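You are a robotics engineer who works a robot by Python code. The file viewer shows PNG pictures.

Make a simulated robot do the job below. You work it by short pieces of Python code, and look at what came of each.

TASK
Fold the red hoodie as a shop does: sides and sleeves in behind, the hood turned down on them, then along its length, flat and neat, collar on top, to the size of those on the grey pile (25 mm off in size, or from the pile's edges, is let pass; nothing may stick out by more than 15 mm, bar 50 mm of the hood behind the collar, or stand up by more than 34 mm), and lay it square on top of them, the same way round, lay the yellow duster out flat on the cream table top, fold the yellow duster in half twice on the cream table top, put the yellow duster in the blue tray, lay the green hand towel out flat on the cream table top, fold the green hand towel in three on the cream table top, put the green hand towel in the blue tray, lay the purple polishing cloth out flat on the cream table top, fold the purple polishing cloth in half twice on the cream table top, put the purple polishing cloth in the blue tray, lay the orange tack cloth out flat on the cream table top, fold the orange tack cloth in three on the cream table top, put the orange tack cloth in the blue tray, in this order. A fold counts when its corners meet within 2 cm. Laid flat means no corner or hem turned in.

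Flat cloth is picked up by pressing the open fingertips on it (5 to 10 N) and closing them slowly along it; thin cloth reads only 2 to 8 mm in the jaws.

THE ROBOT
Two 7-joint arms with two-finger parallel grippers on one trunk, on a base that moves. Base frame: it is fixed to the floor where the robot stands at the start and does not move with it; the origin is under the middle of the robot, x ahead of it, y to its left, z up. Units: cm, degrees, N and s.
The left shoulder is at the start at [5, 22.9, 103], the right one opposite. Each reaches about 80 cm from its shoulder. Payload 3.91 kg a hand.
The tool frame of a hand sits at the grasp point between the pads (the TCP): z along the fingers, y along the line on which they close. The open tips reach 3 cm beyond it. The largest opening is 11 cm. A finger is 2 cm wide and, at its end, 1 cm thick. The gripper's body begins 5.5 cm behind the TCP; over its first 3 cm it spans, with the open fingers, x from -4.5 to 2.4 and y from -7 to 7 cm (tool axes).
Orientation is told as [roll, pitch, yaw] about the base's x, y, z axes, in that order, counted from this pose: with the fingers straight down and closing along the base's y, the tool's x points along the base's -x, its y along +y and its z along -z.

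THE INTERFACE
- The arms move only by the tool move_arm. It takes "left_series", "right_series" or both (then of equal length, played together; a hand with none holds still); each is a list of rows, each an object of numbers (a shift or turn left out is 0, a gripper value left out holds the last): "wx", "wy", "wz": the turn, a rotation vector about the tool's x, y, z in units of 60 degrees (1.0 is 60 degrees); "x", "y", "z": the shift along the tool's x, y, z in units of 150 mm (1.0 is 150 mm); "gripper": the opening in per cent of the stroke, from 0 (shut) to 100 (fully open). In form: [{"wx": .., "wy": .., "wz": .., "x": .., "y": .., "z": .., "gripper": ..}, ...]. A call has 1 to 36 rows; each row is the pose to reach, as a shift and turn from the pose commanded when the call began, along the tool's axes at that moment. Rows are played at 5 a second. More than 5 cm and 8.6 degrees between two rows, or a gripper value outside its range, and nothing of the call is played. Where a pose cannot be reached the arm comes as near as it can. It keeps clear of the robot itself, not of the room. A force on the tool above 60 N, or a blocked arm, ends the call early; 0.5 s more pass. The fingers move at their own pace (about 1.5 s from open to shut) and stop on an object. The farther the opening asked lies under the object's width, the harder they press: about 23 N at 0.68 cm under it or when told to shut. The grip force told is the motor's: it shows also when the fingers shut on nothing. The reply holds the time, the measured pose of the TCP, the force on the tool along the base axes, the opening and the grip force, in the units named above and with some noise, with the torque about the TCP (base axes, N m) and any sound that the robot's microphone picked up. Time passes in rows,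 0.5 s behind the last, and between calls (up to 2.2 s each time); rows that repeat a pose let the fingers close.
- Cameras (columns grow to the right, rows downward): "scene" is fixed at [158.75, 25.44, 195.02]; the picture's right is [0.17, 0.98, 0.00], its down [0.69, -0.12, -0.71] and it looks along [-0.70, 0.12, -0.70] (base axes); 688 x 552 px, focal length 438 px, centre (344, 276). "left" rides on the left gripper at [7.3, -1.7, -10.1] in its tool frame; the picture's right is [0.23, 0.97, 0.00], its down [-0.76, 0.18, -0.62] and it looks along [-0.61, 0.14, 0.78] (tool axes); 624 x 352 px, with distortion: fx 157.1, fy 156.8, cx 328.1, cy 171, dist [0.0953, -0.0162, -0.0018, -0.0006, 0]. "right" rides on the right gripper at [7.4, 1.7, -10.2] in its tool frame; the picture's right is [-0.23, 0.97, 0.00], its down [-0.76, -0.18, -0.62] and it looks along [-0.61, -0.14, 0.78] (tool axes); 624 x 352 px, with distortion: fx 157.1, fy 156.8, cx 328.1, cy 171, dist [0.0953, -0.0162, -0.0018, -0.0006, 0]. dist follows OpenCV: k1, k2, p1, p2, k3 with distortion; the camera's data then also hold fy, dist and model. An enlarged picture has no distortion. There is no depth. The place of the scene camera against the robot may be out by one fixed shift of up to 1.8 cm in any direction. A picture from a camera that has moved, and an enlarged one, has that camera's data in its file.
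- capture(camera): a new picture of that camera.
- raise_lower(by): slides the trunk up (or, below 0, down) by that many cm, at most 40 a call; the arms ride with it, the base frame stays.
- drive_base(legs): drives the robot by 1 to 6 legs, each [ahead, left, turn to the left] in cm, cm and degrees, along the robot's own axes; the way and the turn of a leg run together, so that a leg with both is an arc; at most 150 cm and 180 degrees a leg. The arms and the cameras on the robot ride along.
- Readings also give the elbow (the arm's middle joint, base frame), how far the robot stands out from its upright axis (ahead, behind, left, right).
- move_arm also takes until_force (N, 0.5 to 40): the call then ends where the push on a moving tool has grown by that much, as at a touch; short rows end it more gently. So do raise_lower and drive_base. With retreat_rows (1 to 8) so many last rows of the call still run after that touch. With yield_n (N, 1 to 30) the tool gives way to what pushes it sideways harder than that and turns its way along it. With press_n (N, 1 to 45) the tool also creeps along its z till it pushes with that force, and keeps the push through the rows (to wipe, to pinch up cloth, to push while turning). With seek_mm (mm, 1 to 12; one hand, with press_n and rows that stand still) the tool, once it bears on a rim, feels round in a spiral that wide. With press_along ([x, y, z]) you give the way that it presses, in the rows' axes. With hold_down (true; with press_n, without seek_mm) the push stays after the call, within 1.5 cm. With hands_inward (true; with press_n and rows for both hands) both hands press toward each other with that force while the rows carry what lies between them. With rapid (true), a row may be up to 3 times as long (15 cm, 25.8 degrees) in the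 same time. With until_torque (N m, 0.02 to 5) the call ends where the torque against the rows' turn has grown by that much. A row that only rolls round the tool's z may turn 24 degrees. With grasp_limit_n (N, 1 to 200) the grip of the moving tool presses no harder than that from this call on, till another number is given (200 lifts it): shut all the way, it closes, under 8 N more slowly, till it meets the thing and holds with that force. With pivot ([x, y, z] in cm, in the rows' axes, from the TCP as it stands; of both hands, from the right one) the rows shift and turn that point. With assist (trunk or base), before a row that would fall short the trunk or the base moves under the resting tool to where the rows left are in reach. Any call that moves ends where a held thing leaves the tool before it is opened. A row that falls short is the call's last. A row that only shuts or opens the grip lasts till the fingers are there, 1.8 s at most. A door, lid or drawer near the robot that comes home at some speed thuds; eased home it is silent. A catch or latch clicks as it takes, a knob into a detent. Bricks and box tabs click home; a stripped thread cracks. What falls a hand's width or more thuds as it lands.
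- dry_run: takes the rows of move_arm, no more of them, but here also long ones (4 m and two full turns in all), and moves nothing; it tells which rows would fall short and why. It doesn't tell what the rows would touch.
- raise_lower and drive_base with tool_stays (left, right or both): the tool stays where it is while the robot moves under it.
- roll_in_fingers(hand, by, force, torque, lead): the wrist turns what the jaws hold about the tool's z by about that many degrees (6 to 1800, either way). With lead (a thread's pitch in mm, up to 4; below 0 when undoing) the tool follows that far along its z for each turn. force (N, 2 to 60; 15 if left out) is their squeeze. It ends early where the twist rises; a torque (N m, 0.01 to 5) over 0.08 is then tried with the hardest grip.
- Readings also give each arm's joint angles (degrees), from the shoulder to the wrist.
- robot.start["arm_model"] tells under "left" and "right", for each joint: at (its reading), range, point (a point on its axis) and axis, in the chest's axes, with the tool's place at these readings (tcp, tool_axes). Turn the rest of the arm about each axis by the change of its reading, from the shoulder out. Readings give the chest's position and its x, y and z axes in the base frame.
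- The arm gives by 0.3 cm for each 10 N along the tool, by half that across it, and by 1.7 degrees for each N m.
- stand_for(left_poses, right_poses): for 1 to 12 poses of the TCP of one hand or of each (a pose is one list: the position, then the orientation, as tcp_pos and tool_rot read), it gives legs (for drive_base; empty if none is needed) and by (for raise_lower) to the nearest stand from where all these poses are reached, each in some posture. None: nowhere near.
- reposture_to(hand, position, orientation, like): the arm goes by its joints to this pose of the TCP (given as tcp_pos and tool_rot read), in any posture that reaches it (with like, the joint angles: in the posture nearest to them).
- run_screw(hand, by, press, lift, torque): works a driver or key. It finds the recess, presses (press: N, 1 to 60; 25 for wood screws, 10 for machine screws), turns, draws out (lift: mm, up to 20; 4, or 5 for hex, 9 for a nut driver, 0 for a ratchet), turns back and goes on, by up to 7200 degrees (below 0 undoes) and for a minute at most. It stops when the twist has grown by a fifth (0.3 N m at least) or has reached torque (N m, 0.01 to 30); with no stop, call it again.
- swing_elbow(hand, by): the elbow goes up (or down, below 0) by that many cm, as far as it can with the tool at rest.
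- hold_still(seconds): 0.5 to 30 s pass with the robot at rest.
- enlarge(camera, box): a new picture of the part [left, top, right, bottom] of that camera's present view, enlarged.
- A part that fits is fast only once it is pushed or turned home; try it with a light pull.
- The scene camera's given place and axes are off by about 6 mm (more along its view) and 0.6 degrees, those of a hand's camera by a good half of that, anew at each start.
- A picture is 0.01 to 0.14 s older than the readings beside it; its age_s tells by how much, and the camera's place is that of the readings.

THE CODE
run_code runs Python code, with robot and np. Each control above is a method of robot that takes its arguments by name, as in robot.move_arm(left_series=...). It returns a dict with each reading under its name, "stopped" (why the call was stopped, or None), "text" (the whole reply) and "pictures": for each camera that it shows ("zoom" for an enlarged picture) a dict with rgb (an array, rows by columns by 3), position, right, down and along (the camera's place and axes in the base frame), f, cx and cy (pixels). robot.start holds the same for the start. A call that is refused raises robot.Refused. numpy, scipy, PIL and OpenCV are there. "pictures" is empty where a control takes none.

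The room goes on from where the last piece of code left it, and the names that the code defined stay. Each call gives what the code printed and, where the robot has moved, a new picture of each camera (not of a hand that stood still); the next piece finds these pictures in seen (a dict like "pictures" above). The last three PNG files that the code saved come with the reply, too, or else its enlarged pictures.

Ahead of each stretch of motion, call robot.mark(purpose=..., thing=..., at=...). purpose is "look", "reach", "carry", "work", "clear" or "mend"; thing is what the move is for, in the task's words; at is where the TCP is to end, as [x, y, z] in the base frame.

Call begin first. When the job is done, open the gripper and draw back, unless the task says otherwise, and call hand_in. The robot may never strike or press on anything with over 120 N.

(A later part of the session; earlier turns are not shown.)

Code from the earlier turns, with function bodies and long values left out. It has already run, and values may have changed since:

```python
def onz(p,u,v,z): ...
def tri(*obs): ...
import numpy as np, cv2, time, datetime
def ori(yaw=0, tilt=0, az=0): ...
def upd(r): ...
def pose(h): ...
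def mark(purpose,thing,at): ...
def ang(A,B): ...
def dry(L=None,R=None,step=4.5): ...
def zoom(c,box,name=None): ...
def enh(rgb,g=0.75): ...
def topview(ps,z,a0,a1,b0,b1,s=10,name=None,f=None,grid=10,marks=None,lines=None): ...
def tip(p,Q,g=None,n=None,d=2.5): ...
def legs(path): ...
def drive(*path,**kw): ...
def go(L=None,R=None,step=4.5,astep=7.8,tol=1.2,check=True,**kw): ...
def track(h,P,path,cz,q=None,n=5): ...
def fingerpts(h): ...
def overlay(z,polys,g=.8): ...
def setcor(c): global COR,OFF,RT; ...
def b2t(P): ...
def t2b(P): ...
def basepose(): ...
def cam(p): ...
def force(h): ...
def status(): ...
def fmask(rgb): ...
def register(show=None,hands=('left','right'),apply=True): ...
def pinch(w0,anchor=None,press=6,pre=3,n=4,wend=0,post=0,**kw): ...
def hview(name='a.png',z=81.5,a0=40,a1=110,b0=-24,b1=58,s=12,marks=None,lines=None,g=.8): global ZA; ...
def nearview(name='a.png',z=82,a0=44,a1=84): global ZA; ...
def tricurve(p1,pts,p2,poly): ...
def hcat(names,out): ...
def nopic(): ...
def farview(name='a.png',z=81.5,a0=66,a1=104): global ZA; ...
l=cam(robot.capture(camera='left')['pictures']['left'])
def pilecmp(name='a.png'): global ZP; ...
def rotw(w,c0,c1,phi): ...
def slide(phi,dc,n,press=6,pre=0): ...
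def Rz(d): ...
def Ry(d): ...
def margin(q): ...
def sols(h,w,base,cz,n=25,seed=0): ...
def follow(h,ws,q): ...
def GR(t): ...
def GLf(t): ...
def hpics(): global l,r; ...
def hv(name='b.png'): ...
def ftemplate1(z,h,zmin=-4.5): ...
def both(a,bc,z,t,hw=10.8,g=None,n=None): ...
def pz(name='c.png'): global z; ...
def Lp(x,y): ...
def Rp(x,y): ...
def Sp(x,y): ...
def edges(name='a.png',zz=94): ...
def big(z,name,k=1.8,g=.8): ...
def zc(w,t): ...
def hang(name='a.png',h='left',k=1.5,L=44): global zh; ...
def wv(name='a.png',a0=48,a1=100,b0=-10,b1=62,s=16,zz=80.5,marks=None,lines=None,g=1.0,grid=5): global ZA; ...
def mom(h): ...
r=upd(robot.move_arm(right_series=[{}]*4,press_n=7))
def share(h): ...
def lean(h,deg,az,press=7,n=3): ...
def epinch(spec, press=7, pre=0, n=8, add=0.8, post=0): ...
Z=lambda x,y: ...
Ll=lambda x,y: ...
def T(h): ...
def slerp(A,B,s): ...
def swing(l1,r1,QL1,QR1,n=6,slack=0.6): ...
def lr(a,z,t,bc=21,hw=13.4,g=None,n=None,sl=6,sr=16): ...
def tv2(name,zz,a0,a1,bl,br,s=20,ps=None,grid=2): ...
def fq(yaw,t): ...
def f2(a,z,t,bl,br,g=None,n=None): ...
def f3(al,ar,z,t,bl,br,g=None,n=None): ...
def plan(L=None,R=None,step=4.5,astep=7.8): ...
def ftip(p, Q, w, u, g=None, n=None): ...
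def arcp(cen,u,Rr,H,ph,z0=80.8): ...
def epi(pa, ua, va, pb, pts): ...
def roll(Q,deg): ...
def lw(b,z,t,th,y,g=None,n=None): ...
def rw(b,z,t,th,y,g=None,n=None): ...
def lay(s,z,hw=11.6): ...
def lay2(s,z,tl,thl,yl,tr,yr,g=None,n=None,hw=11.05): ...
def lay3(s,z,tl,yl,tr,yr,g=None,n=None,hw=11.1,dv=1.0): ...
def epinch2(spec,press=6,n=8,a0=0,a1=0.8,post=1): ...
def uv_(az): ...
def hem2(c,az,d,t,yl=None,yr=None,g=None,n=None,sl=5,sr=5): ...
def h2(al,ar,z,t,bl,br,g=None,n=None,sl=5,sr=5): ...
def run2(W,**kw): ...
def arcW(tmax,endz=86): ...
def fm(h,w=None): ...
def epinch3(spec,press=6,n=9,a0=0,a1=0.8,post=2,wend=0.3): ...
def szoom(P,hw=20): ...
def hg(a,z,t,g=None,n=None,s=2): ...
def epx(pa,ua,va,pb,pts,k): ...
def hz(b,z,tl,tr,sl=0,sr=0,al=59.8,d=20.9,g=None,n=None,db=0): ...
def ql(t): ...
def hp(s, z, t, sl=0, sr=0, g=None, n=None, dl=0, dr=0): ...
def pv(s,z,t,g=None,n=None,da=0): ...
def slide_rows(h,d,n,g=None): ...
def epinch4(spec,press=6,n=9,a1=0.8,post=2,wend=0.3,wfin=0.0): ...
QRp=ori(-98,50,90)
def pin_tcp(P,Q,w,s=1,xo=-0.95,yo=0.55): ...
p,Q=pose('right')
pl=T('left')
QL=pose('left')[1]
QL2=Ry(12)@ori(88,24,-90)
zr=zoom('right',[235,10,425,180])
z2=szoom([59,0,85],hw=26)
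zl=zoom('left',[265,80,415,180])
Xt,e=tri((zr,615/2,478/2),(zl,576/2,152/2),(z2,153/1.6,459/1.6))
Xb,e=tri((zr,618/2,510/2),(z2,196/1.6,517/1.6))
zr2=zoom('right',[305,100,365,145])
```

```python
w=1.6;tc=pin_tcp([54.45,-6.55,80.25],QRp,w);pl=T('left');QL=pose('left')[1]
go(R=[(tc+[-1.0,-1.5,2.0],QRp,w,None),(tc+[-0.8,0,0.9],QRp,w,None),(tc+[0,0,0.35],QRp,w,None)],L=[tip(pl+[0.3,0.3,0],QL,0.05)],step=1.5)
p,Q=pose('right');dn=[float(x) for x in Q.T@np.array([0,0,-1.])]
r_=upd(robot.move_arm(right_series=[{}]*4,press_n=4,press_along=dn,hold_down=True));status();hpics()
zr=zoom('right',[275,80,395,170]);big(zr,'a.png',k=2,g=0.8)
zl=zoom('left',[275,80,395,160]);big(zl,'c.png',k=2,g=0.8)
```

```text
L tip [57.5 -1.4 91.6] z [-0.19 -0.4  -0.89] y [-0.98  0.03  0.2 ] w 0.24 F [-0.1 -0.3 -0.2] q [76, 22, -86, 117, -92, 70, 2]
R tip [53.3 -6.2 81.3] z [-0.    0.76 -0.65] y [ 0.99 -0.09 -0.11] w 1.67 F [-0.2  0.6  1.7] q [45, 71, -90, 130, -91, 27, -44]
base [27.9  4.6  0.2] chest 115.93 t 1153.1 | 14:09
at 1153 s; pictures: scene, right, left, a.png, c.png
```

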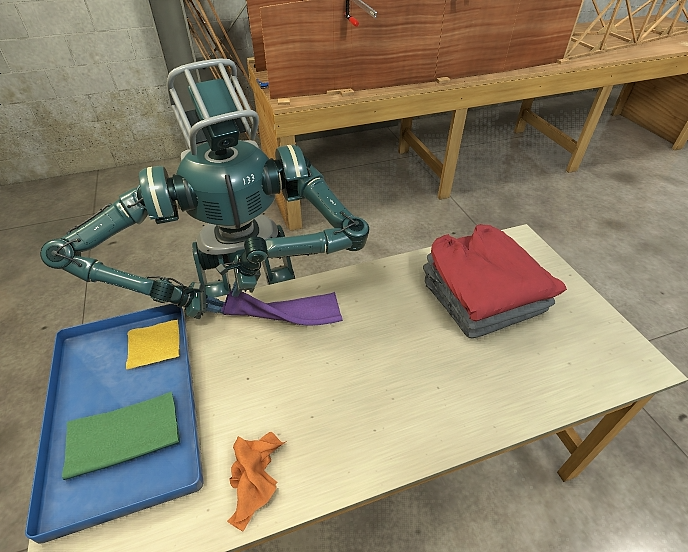

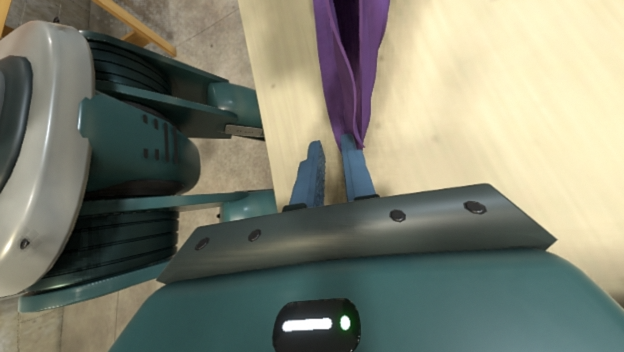

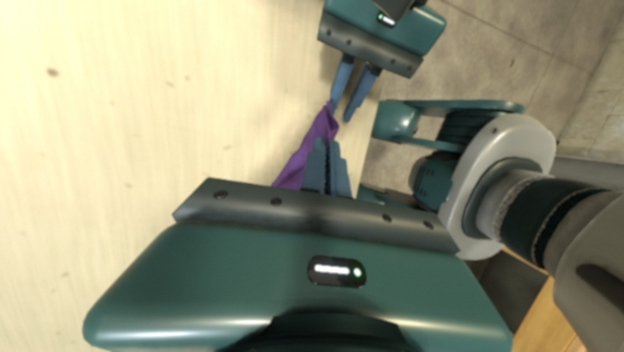

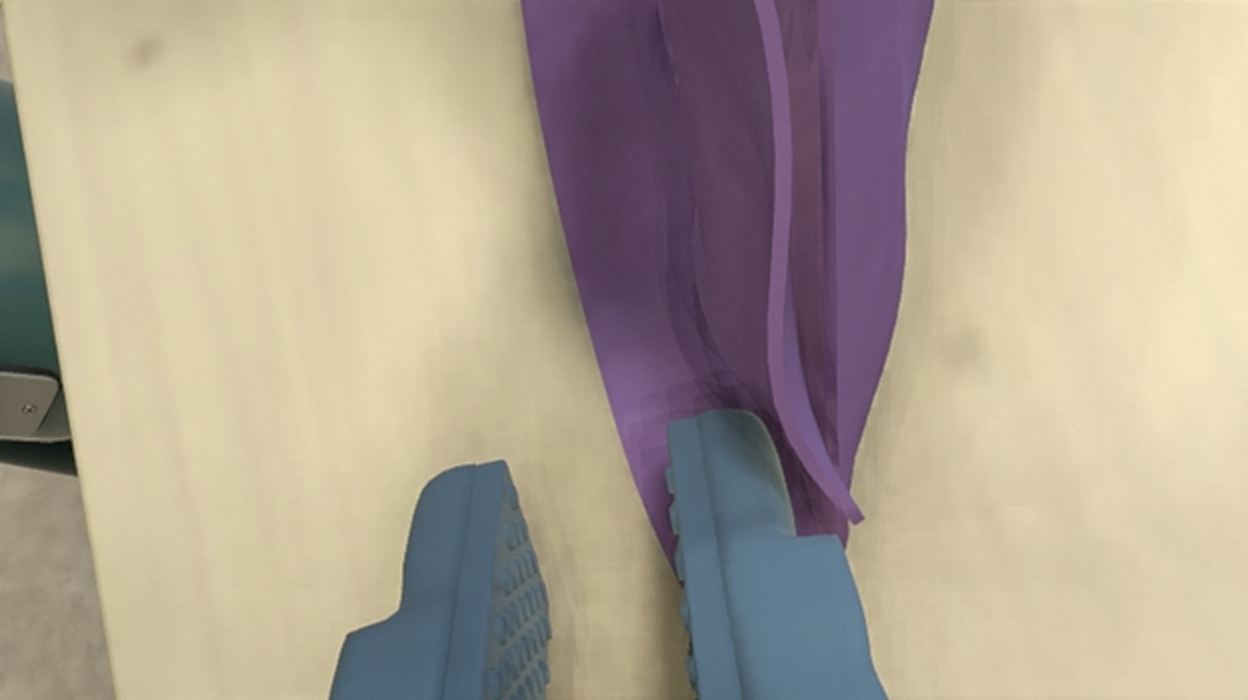

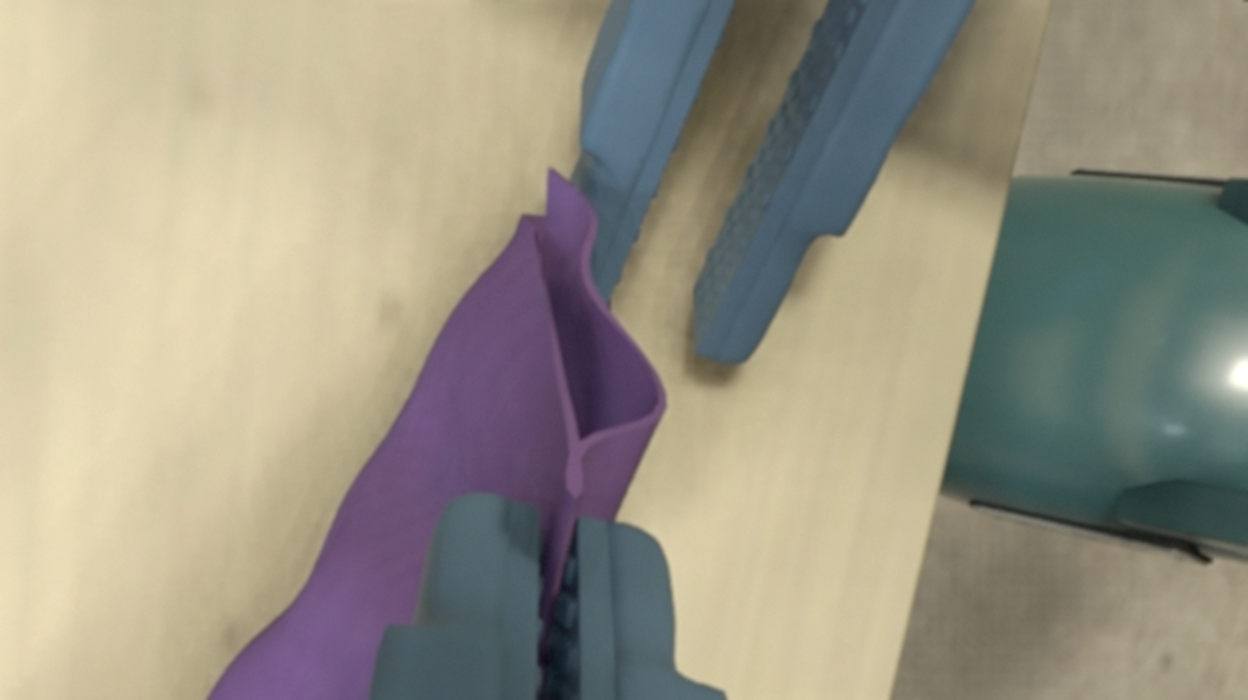

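```python
QL=pose('left')[1]
go(L=[tip((56.8,-1.4,90.4),QL,0.05),tip((56.8,-1.4,89.5),QL,0.05),tip((58.3,-1.5,89.1),QL,0.05)],step=0.7);status();hpics()
zr=zoom('right',[275,60,435,170]);big(zr,'a.png',k=2,g=0.8)
zl=zoom('left',[265,80,405,170]);big(zl,'c.png',k=2,g=0.8)
```

```text
L tip [58.3 -1.6 89.1] z [-0.19 -0.4  -0.89] y [-0.98  0.03  0.2 ] w 0.24 F [ 0.7  0.  -0.7] q [73, 22, -88, 114, -94, 68, 0]
R tip [53.3 -6.2 81.3] z [-0.    0.76 -0.64] y [ 0.99 -0.09 -0.11] w 1.66 F [-0.4 -0.4  3.1] q [44, 71, -90, 130, -91, 26, -44]
base [27.9  4.6  0.2] chest 115.93 t 1155.1 | 14:09
at 1155 s; pictures: scene, left, a.png, c.png
```

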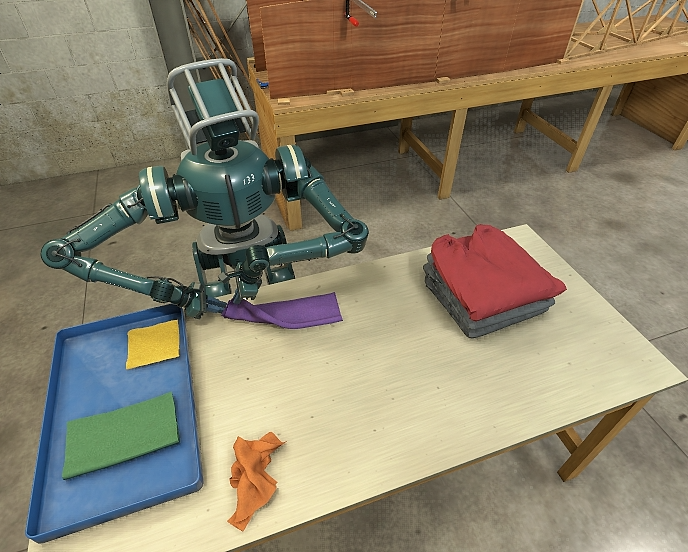

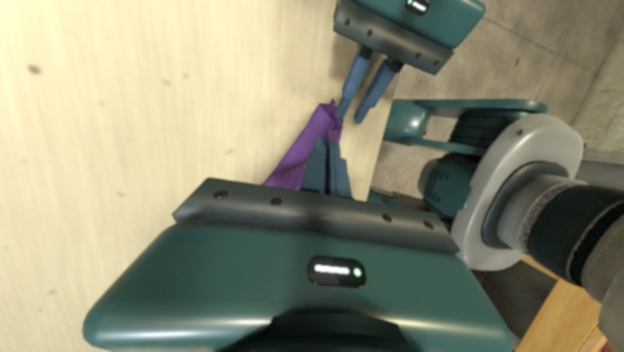

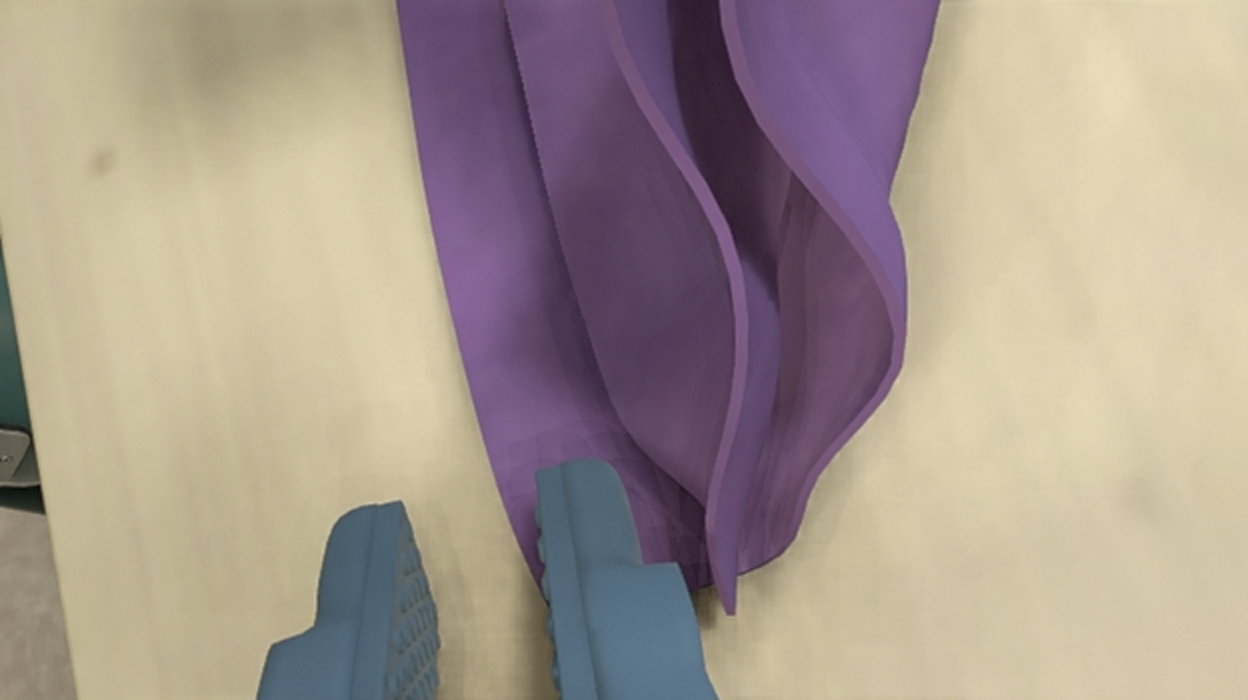

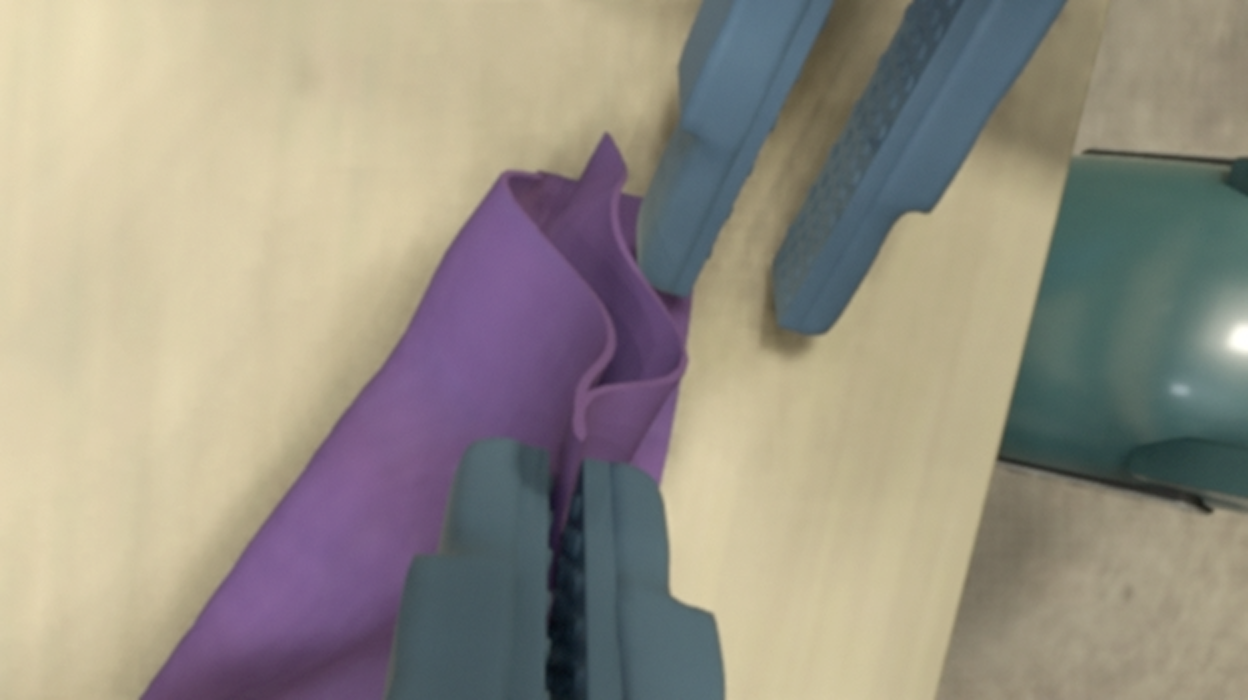

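```python
QL=pose('left')[1];QL3=Ry(12)@ori(84,10,-90)
go(L=[tip((60.7,-2.6,87.6),slerp(QL,QL3,0.15),0.05),tip((62.8,-3.9,85.4),slerp(QL,QL3,0.35),0.05)],step=1.2);hpics()
zr=zoom('right',[275,40,475,180]);big(zr,'a.png',k=2,g=0.8)
p,Q=pose('right')
go(R=[(p+[-0.3,-0.3,0.9],QRp,1.6,None),(p+[-0.3,-4,3.5],QRp,1.6,None),tip((56,-18,91),ori(-105,45,90),3)],step=3)
go(L=[tip((64.5,-5.5,83.2),slerp(QL,QL3,0.7),0.05),tip((65.3,-6.4,81.5),QL3,0.05)],step=1.2);status();hpics()
zr=zoom('right',[275,40,425,150]);big(zr,'b.png',k=2,g=0.8)
zl=zoom('left',[275,80,475,210]);big(zl,'c.png',k=2,g=0.8)
```

```text
L tip [65.3 -6.4 81.7] z [-0.21 -0.17 -0.96] y [-0.98  0.11  0.19] w 0.28 F [-0.2 -0.3  0.5] q [73, 2, -94, 80, -92, 76, -18]
R tip [ 55.9 -18.   90.9] z [ 0.    0.71 -0.71] y [ 0.97 -0.18 -0.18] w 3.05 F [-0.6  0.4  0.9] q [53, 95, -77, 132, -58, 48, -60]
base [27.9  4.6  0.2] chest 115.92 t 1160.0 | 14:10
at 1160 s; pictures: scene, right, left, a.png, b.png, c.png
```

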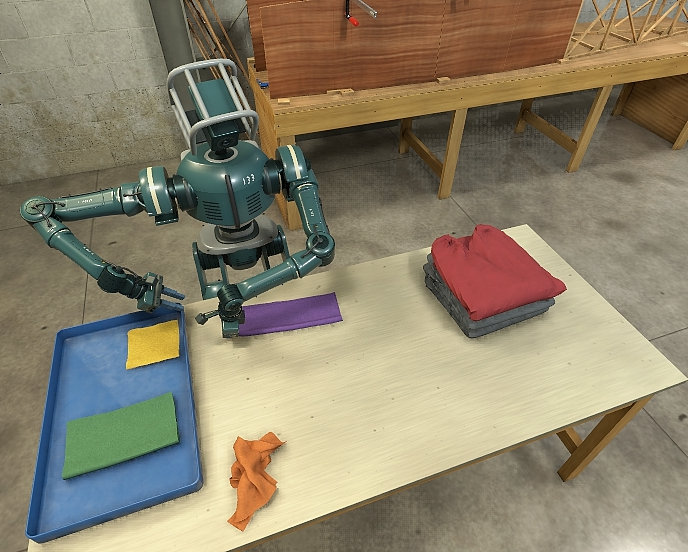

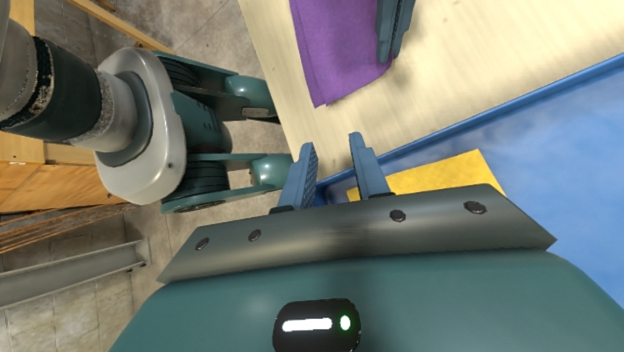

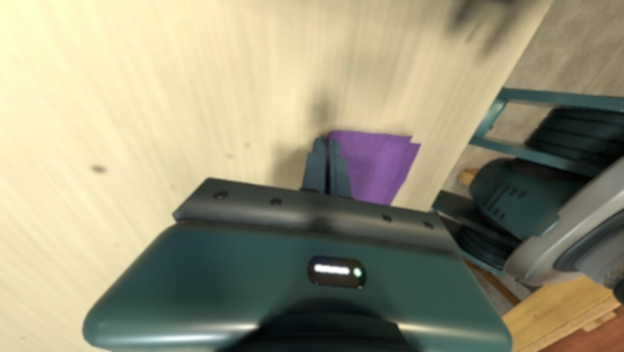

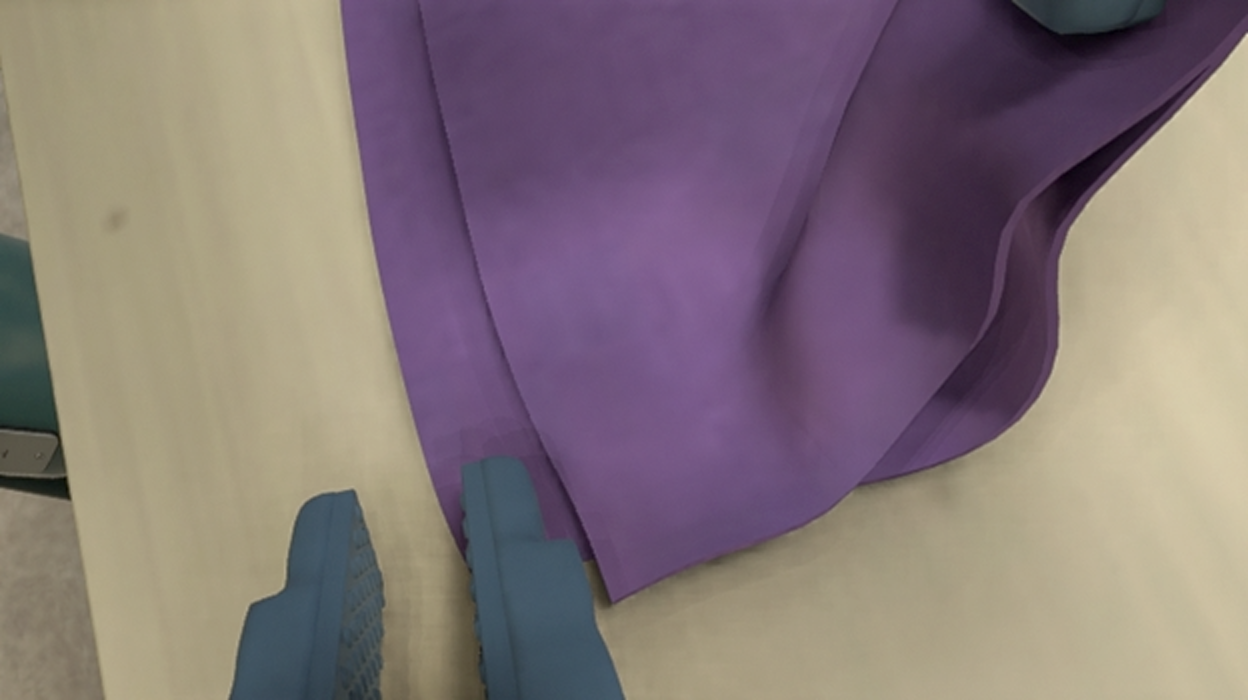

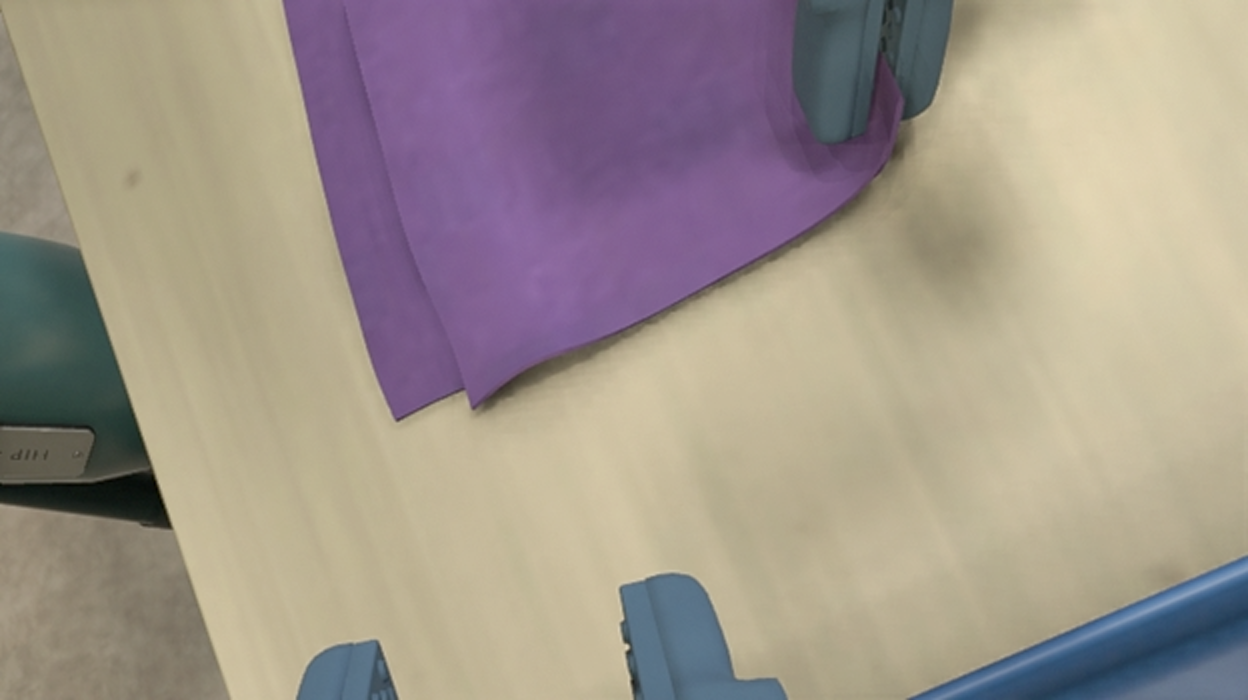

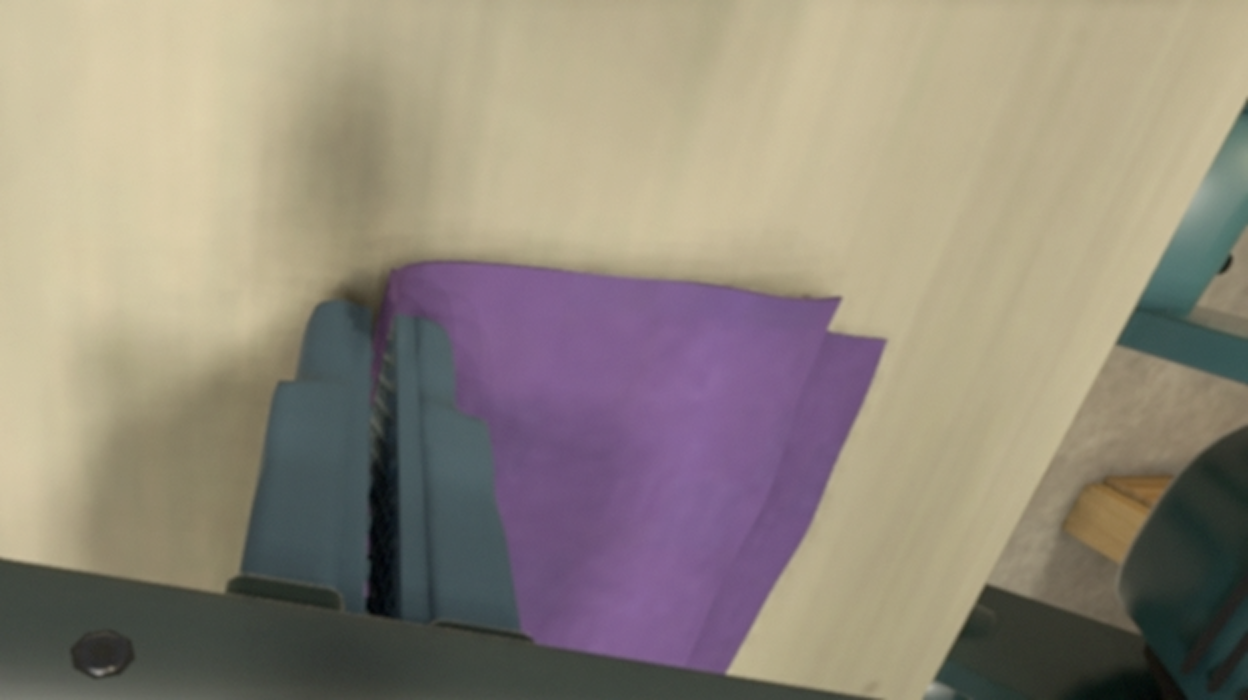

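```python
pl=T('left');QL=pose('left')[1]
go(L=[tip(pl+[-0.3,0.3,-0.4],QL,1.2,2),tip(pl+[-0.6,0.3,-0.4],QL,3.1,3),tip(pl+[-0.8,0.3,1.5],QL,3.1,1),tip((59,-5.5,85.5),ori(83,2,-7),3.1)],step=3);status();hpics()
zr=zoom('right',[275,30,425,140]);big(zr,'b.png',k=2,g=0.8)
zl=zoom('left',[215,70,455,200])
topview([l,zl],80.4,50,72,-12,4,s=40,name='c.png',grid=1,marks=[p[:2] for p in fm('left')],f=lambda x:enh(x,0.8))
_=wv('a.png',46,80,-14,42,s=22,zz=80.4,g=0.7,grid=5)
```

```text
L tip [58.8 -5.6 85.3] z [ 0.03 -0.01 -1.  ] y [-0.99  0.12 -0.03] w 3.08 F [ 0.1 -0.1 -0.4] q [82, -3, -100, 100, -102, 82, 8]
R tip [ 55.9 -17.9  90.9] z [ 0.    0.71 -0.71] y [ 0.97 -0.18 -0.18] w 3.05 F [-0.1  0.2  0.3] q [53, 95, -77, 131, -58, 48, -60]
base [27.9  4.6  0.2] chest 116.05 t 1162.5 | 14:11
at 1162 s; pictures: scene, left, b.png, c.png, a.png
```

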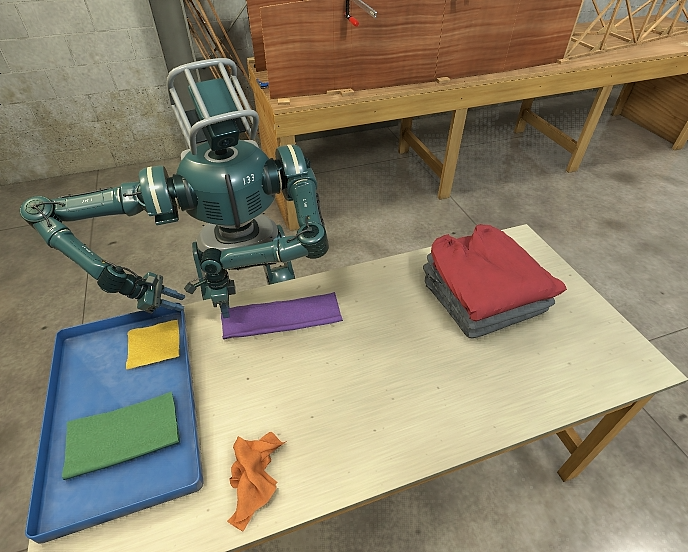

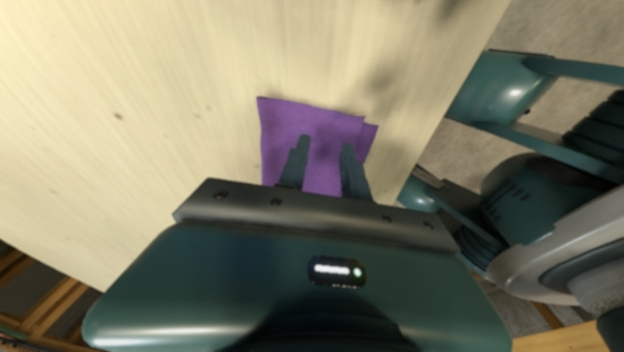

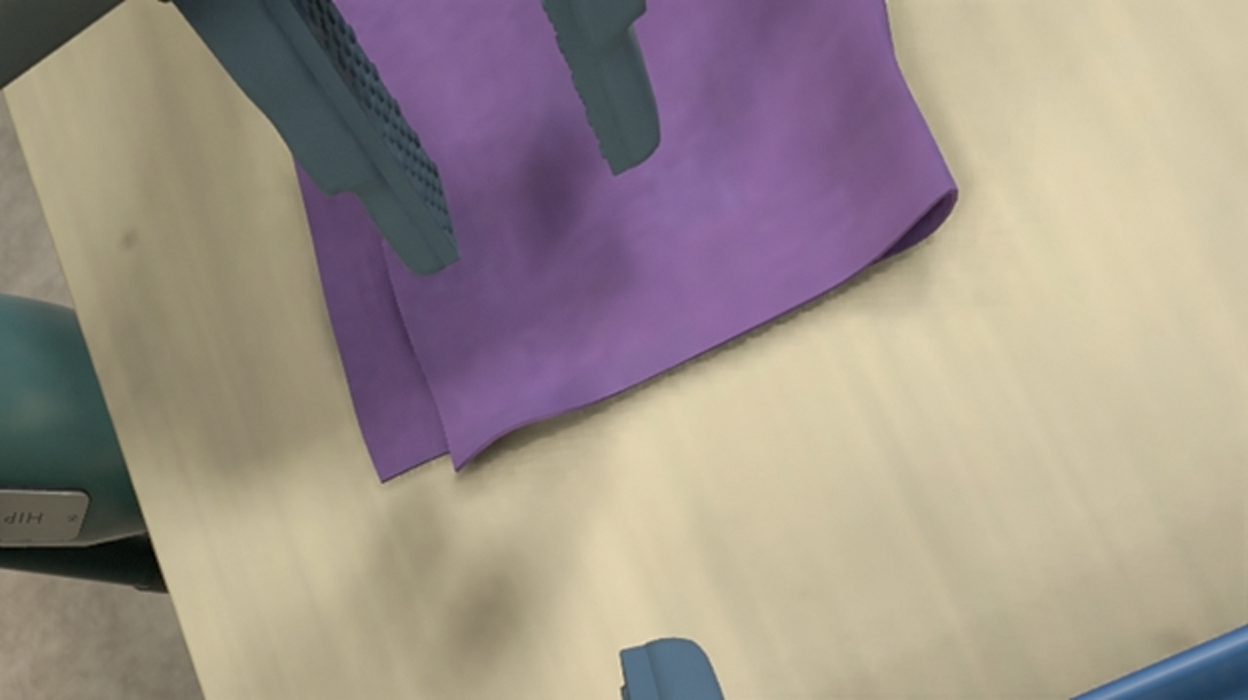

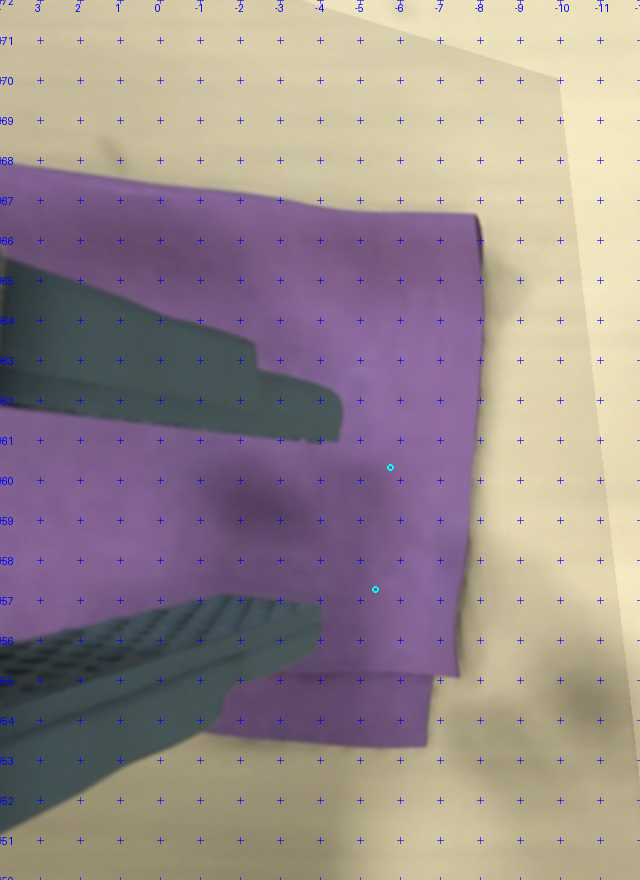

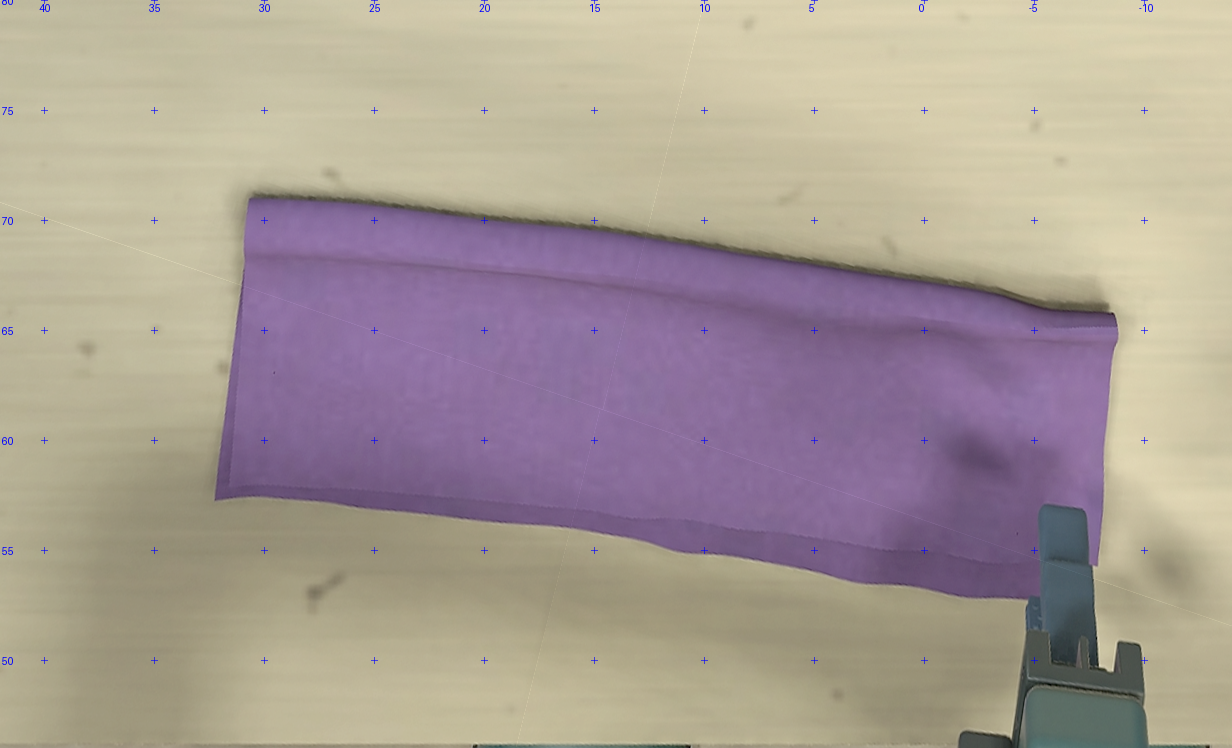

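```python
Qc=ori(70,2.0,-20)
go(L=[tip((55.3,-5.8,82.2),Qc,3.3)],step=2);status();hpics()
zl=zoom('left',[255,85,405,185])
topview([l,zl],80.3,49,62,-11,2,s=50,name='c.png',grid=1,marks=[p[:2] for p in fm('left')],f=lambda x:enh(x,0.8));print(fm('left'))
```

```text
L tip [55.5 -5.8 82.2] z [ 0.04 -0.01 -1.  ] y [-0.94  0.35 -0.04] w 3.26 F [-0.5 -0.5  0.2] q [79, -5, -105, 103, -106, 79, 1]
R tip [ 55.9 -18.   91. ] z [ 0.    0.71 -0.71] y [ 0.97 -0.18 -0.18] w 3.05 F [-0.1  0.9 -0.2] q [53, 95, -77, 131, -58, 48, -60]
base [27.9  4.6  0.2] chest 116.05 t 1163.6 | 14:12
[array([57.02847745, -6.37596002, 81.7378361 ]), array([53.97384089, -5.24473099, 81.60700666])]
at 1164 s; pictures: scene, left, c.png
```

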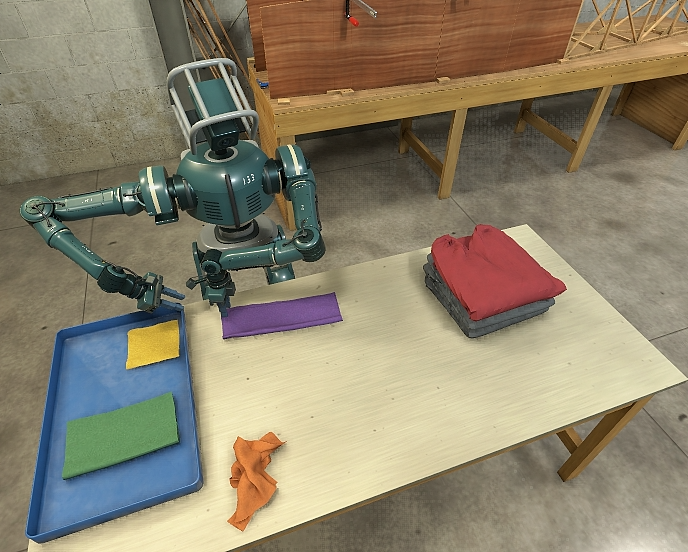

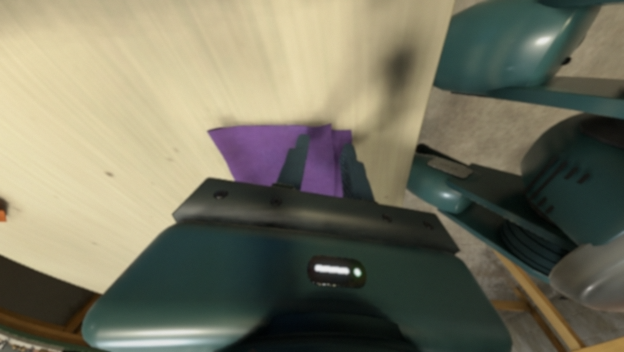

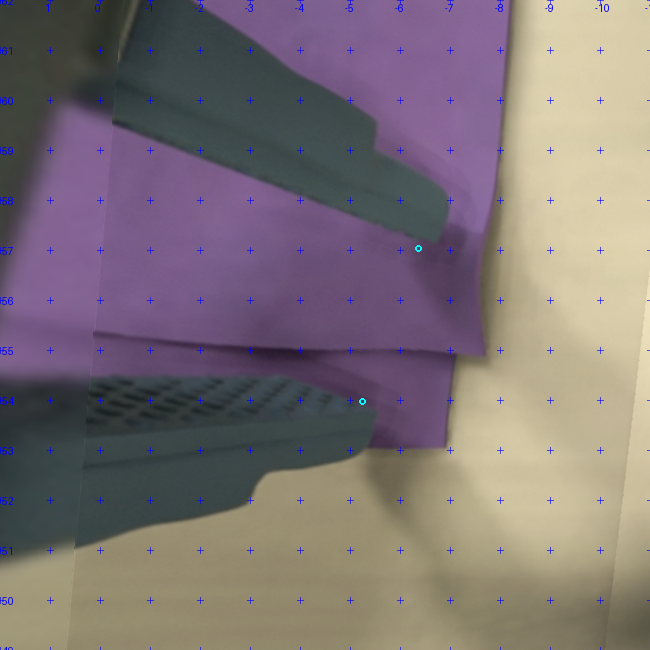

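```python
go(L=[tip((54.9,-6.1,81.1),Qc,3.3)],step=0.8)
r_=upd(robot.move_arm(left_series=[{}]*4,press_n=6));print(share('left'),fm('left'))
sh=share('left')[0]
if abs(np.dot(sh,[0.94,-0.34,0]))<1.9:
    rows=slide_rows('left',np.array([-0.94,0.34,0])*0.85,5,g=(3.3,1.55));rows+=[rows[-1]]*2
    r_=upd(robot.move_arm(left_series=rows,press_n=6));print(share('left'),fm('left'));hpics()
    zl=zoom('left',[185,80,385,190])
    topview([l,zl],80.3,49,69,-11,3,s=36,name='c.png',grid=1,marks=[p[:2] for p in fm('left')],f=lambda x:enh(x,0.8))
    p,Q=pose('left');ax=np.array([np.sin(np.radians(-20)),-np.cos(np.radians(-20)),0]);w=Q.T@ax/60
    rows=[dict(wx=float(w[0]*d),wy=float(w[1]*d),wz=float(w[2]*d)) for d in (5,10,15,15)]
    r_=upd(robot.move_arm(left_series=rows,press_n=3,pivot=[0,1.7,3]))
status();hpics()
zl=zoom('left',[165,60,385,190])
topview([l,zl],80.3,49,69,-11,3,s=36,name='b.png',grid=1,marks=[p[:2] for p in fm('left')],f=lambda x:enh(x,0.8))
zr=zoom('right',[275,30,425,140]);big(zr,'a.png',k=2,g=0.8)
```

```text
(array([-0.15,  1.1 , -0.01]), 7.9) [array([56.31065576, -6.48504473, 80.35968089]), array([53.24319905, -5.38551932, 80.26296908])]
(array([0.94, 0.04, 0.03]), 6.9) [array([54.86911373, -6.02321838, 80.27158245]), array([53.43081729, -5.50480371, 80.21284919])]
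L tip [53.8 -5.8 81.2] z [ 0.27 -0.09 -0.96] y [-0.9   0.32 -0.28] w 1.41 F [-1.4 -0.4  5.8] q [79, -8, -112, 113, -124, 81, 18]
R tip [ 55.9 -17.9  91. ] z [ 0.    0.71 -0.71] y [ 0.97 -0.18 -0.18] w 3.05 F [-0.3  0.6 -0.3] q [53, 95, -77, 131, -58, 48, -60]
base [27.9  4.6  0.2] chest 116.05 t 1168.6 | 14:12
at 1169 s; pictures: scene, left, c.png, b.png, a.png
```

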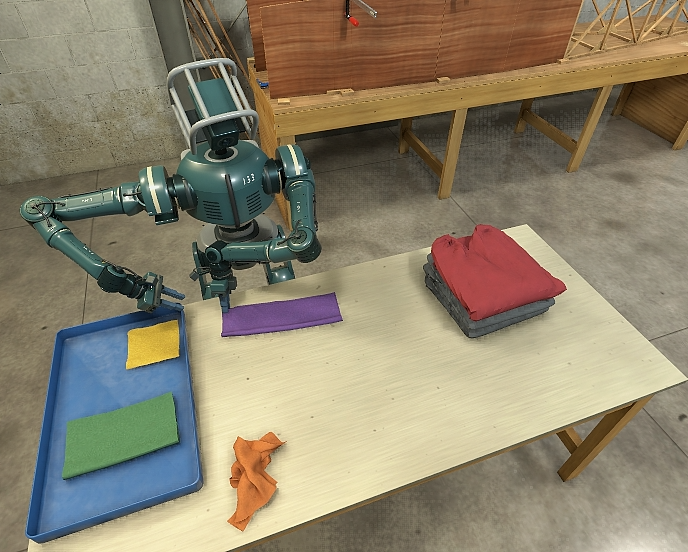

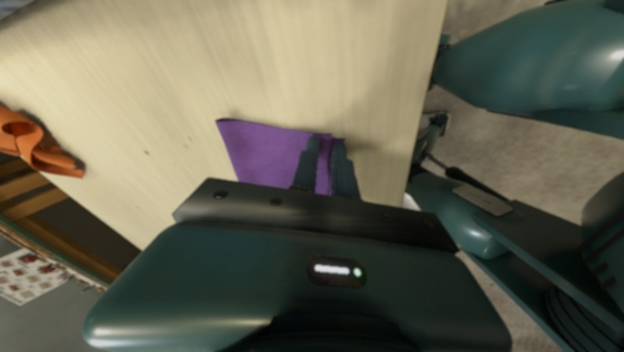

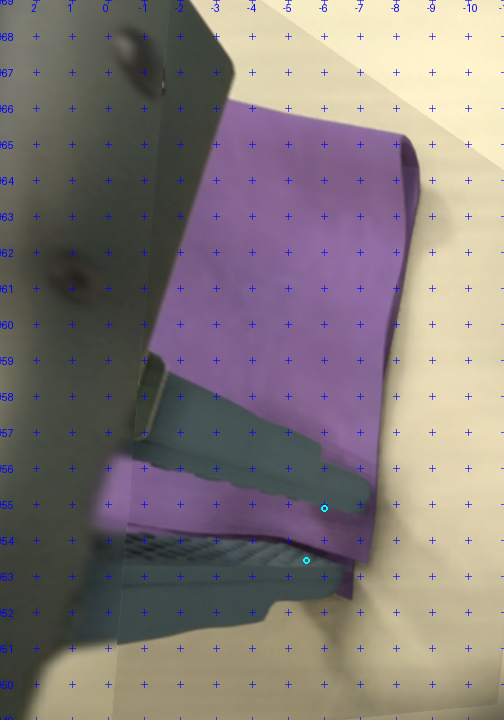

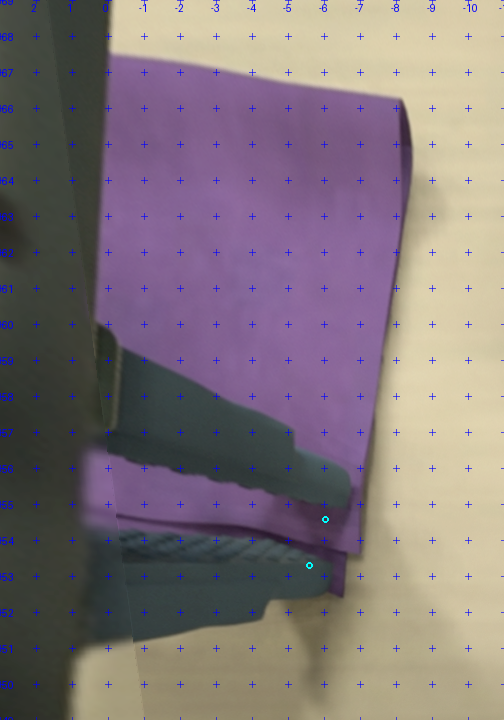

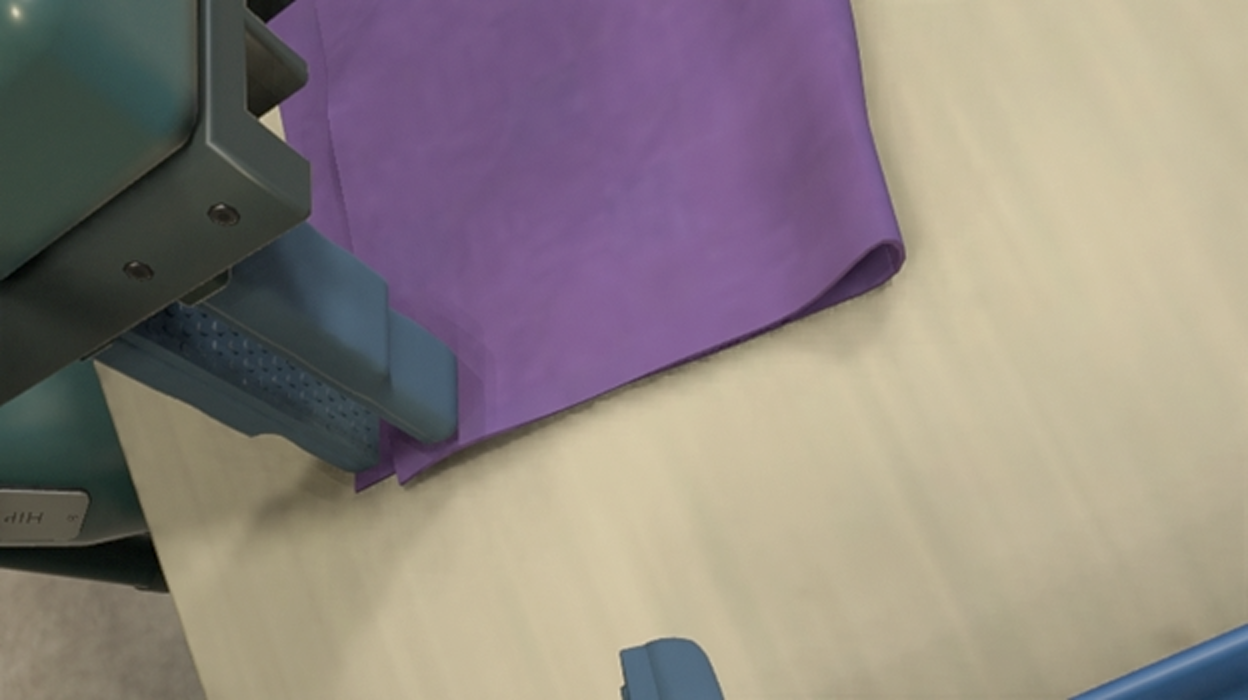

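```python
mark('reach','purple polishing cloth',[63.2,29.1,84])
pl=T('left');Q0=pose('left')[1];QW=ori(-6,1.7,-96)
L=[tip(pl+[-0.3,0,2],Q0,1.5,1),tip((56,0,88),ori(78,5,-20),2.5),tip((60,16,93),ori(86,15,-90),3),tip((62,29,93),ori(90,28,-90),3)]
R=[tip((56,-18,91),ori(-105,45,90),3,2),tip((58,-15,92),ori(-85,32,90),4),tip((61,-3,91),ori(-45,14,90),5.5),tip((63.2,11.7,87),QW,6.4)]
print(dry(L=L,R=R)['text'][:300])
go(L=L,R=R);status()
z=szoom([59,-5,80.5],hw=20);big(z,'b.png',k=1.5,g=0.7)
drive([27.9,22,0]);register();status();hpics()
zr=zoom('right',[215,60,455,200])
topview([r,zr],80.3,54,73,21,37,s=40,name='c.png',grid=1,marks=[p[:2] for p in fm('right')],f=lambda x:enh(x,0.8))
_=wv('a.png',46,80,-14,42,s=22,zz=80.4,g=0.7,grid=5)
```

```text
dry 18 rows: every row is in reach
every row is in reach
L tip [61.9 29.  92.9] z [ 0.01 -0.47 -0.88] y [-1.   -0.   -0.01] w 3.02 F [ 1.1 -0.7 -0.5] q [80, 84, -88, 126, -74, 66, -54]
R tip [63.2 11.6 86.7] z [-0.01 -0.03 -1.  ] y [ 0.1   0.99 -0.03] w 6.45 F [ 0.3 -0.3 -0.1] q [77, 2, -91, 95, -103, 92, -80]
base [27.9  4.6  0.2] chest 116.09 t 1172.9 | 14:12
left score 0.54 shift [0.14 0.36]
right score 0.44 shift [ 0.86 -0.15]
COR [ 0.88 -2.48  2.16]
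L tip [62.5 46.5 92.7] z [ 0.01 -0.47 -0.88] y [-1.   -0.02 -0.  ] w 3.02 F [ 0.1  0.2 -0.4] q [80, 83, -88, 126, -74, 66, -54]
R tip [64.1 29.2 86.9] z [-0.01 -0.03 -1.  ] y [ 0.09  1.   -0.03] w 6.45 F [-0.4 -0.2  0.1] q [77, 2, -91, 95, -103, 92, -80]
base [29.  21.2  0.9] chest 116.11 t 1174.9 | 14:13
at 1175 s; pictures: scene, right, left, b.png, c.png, a.png
```

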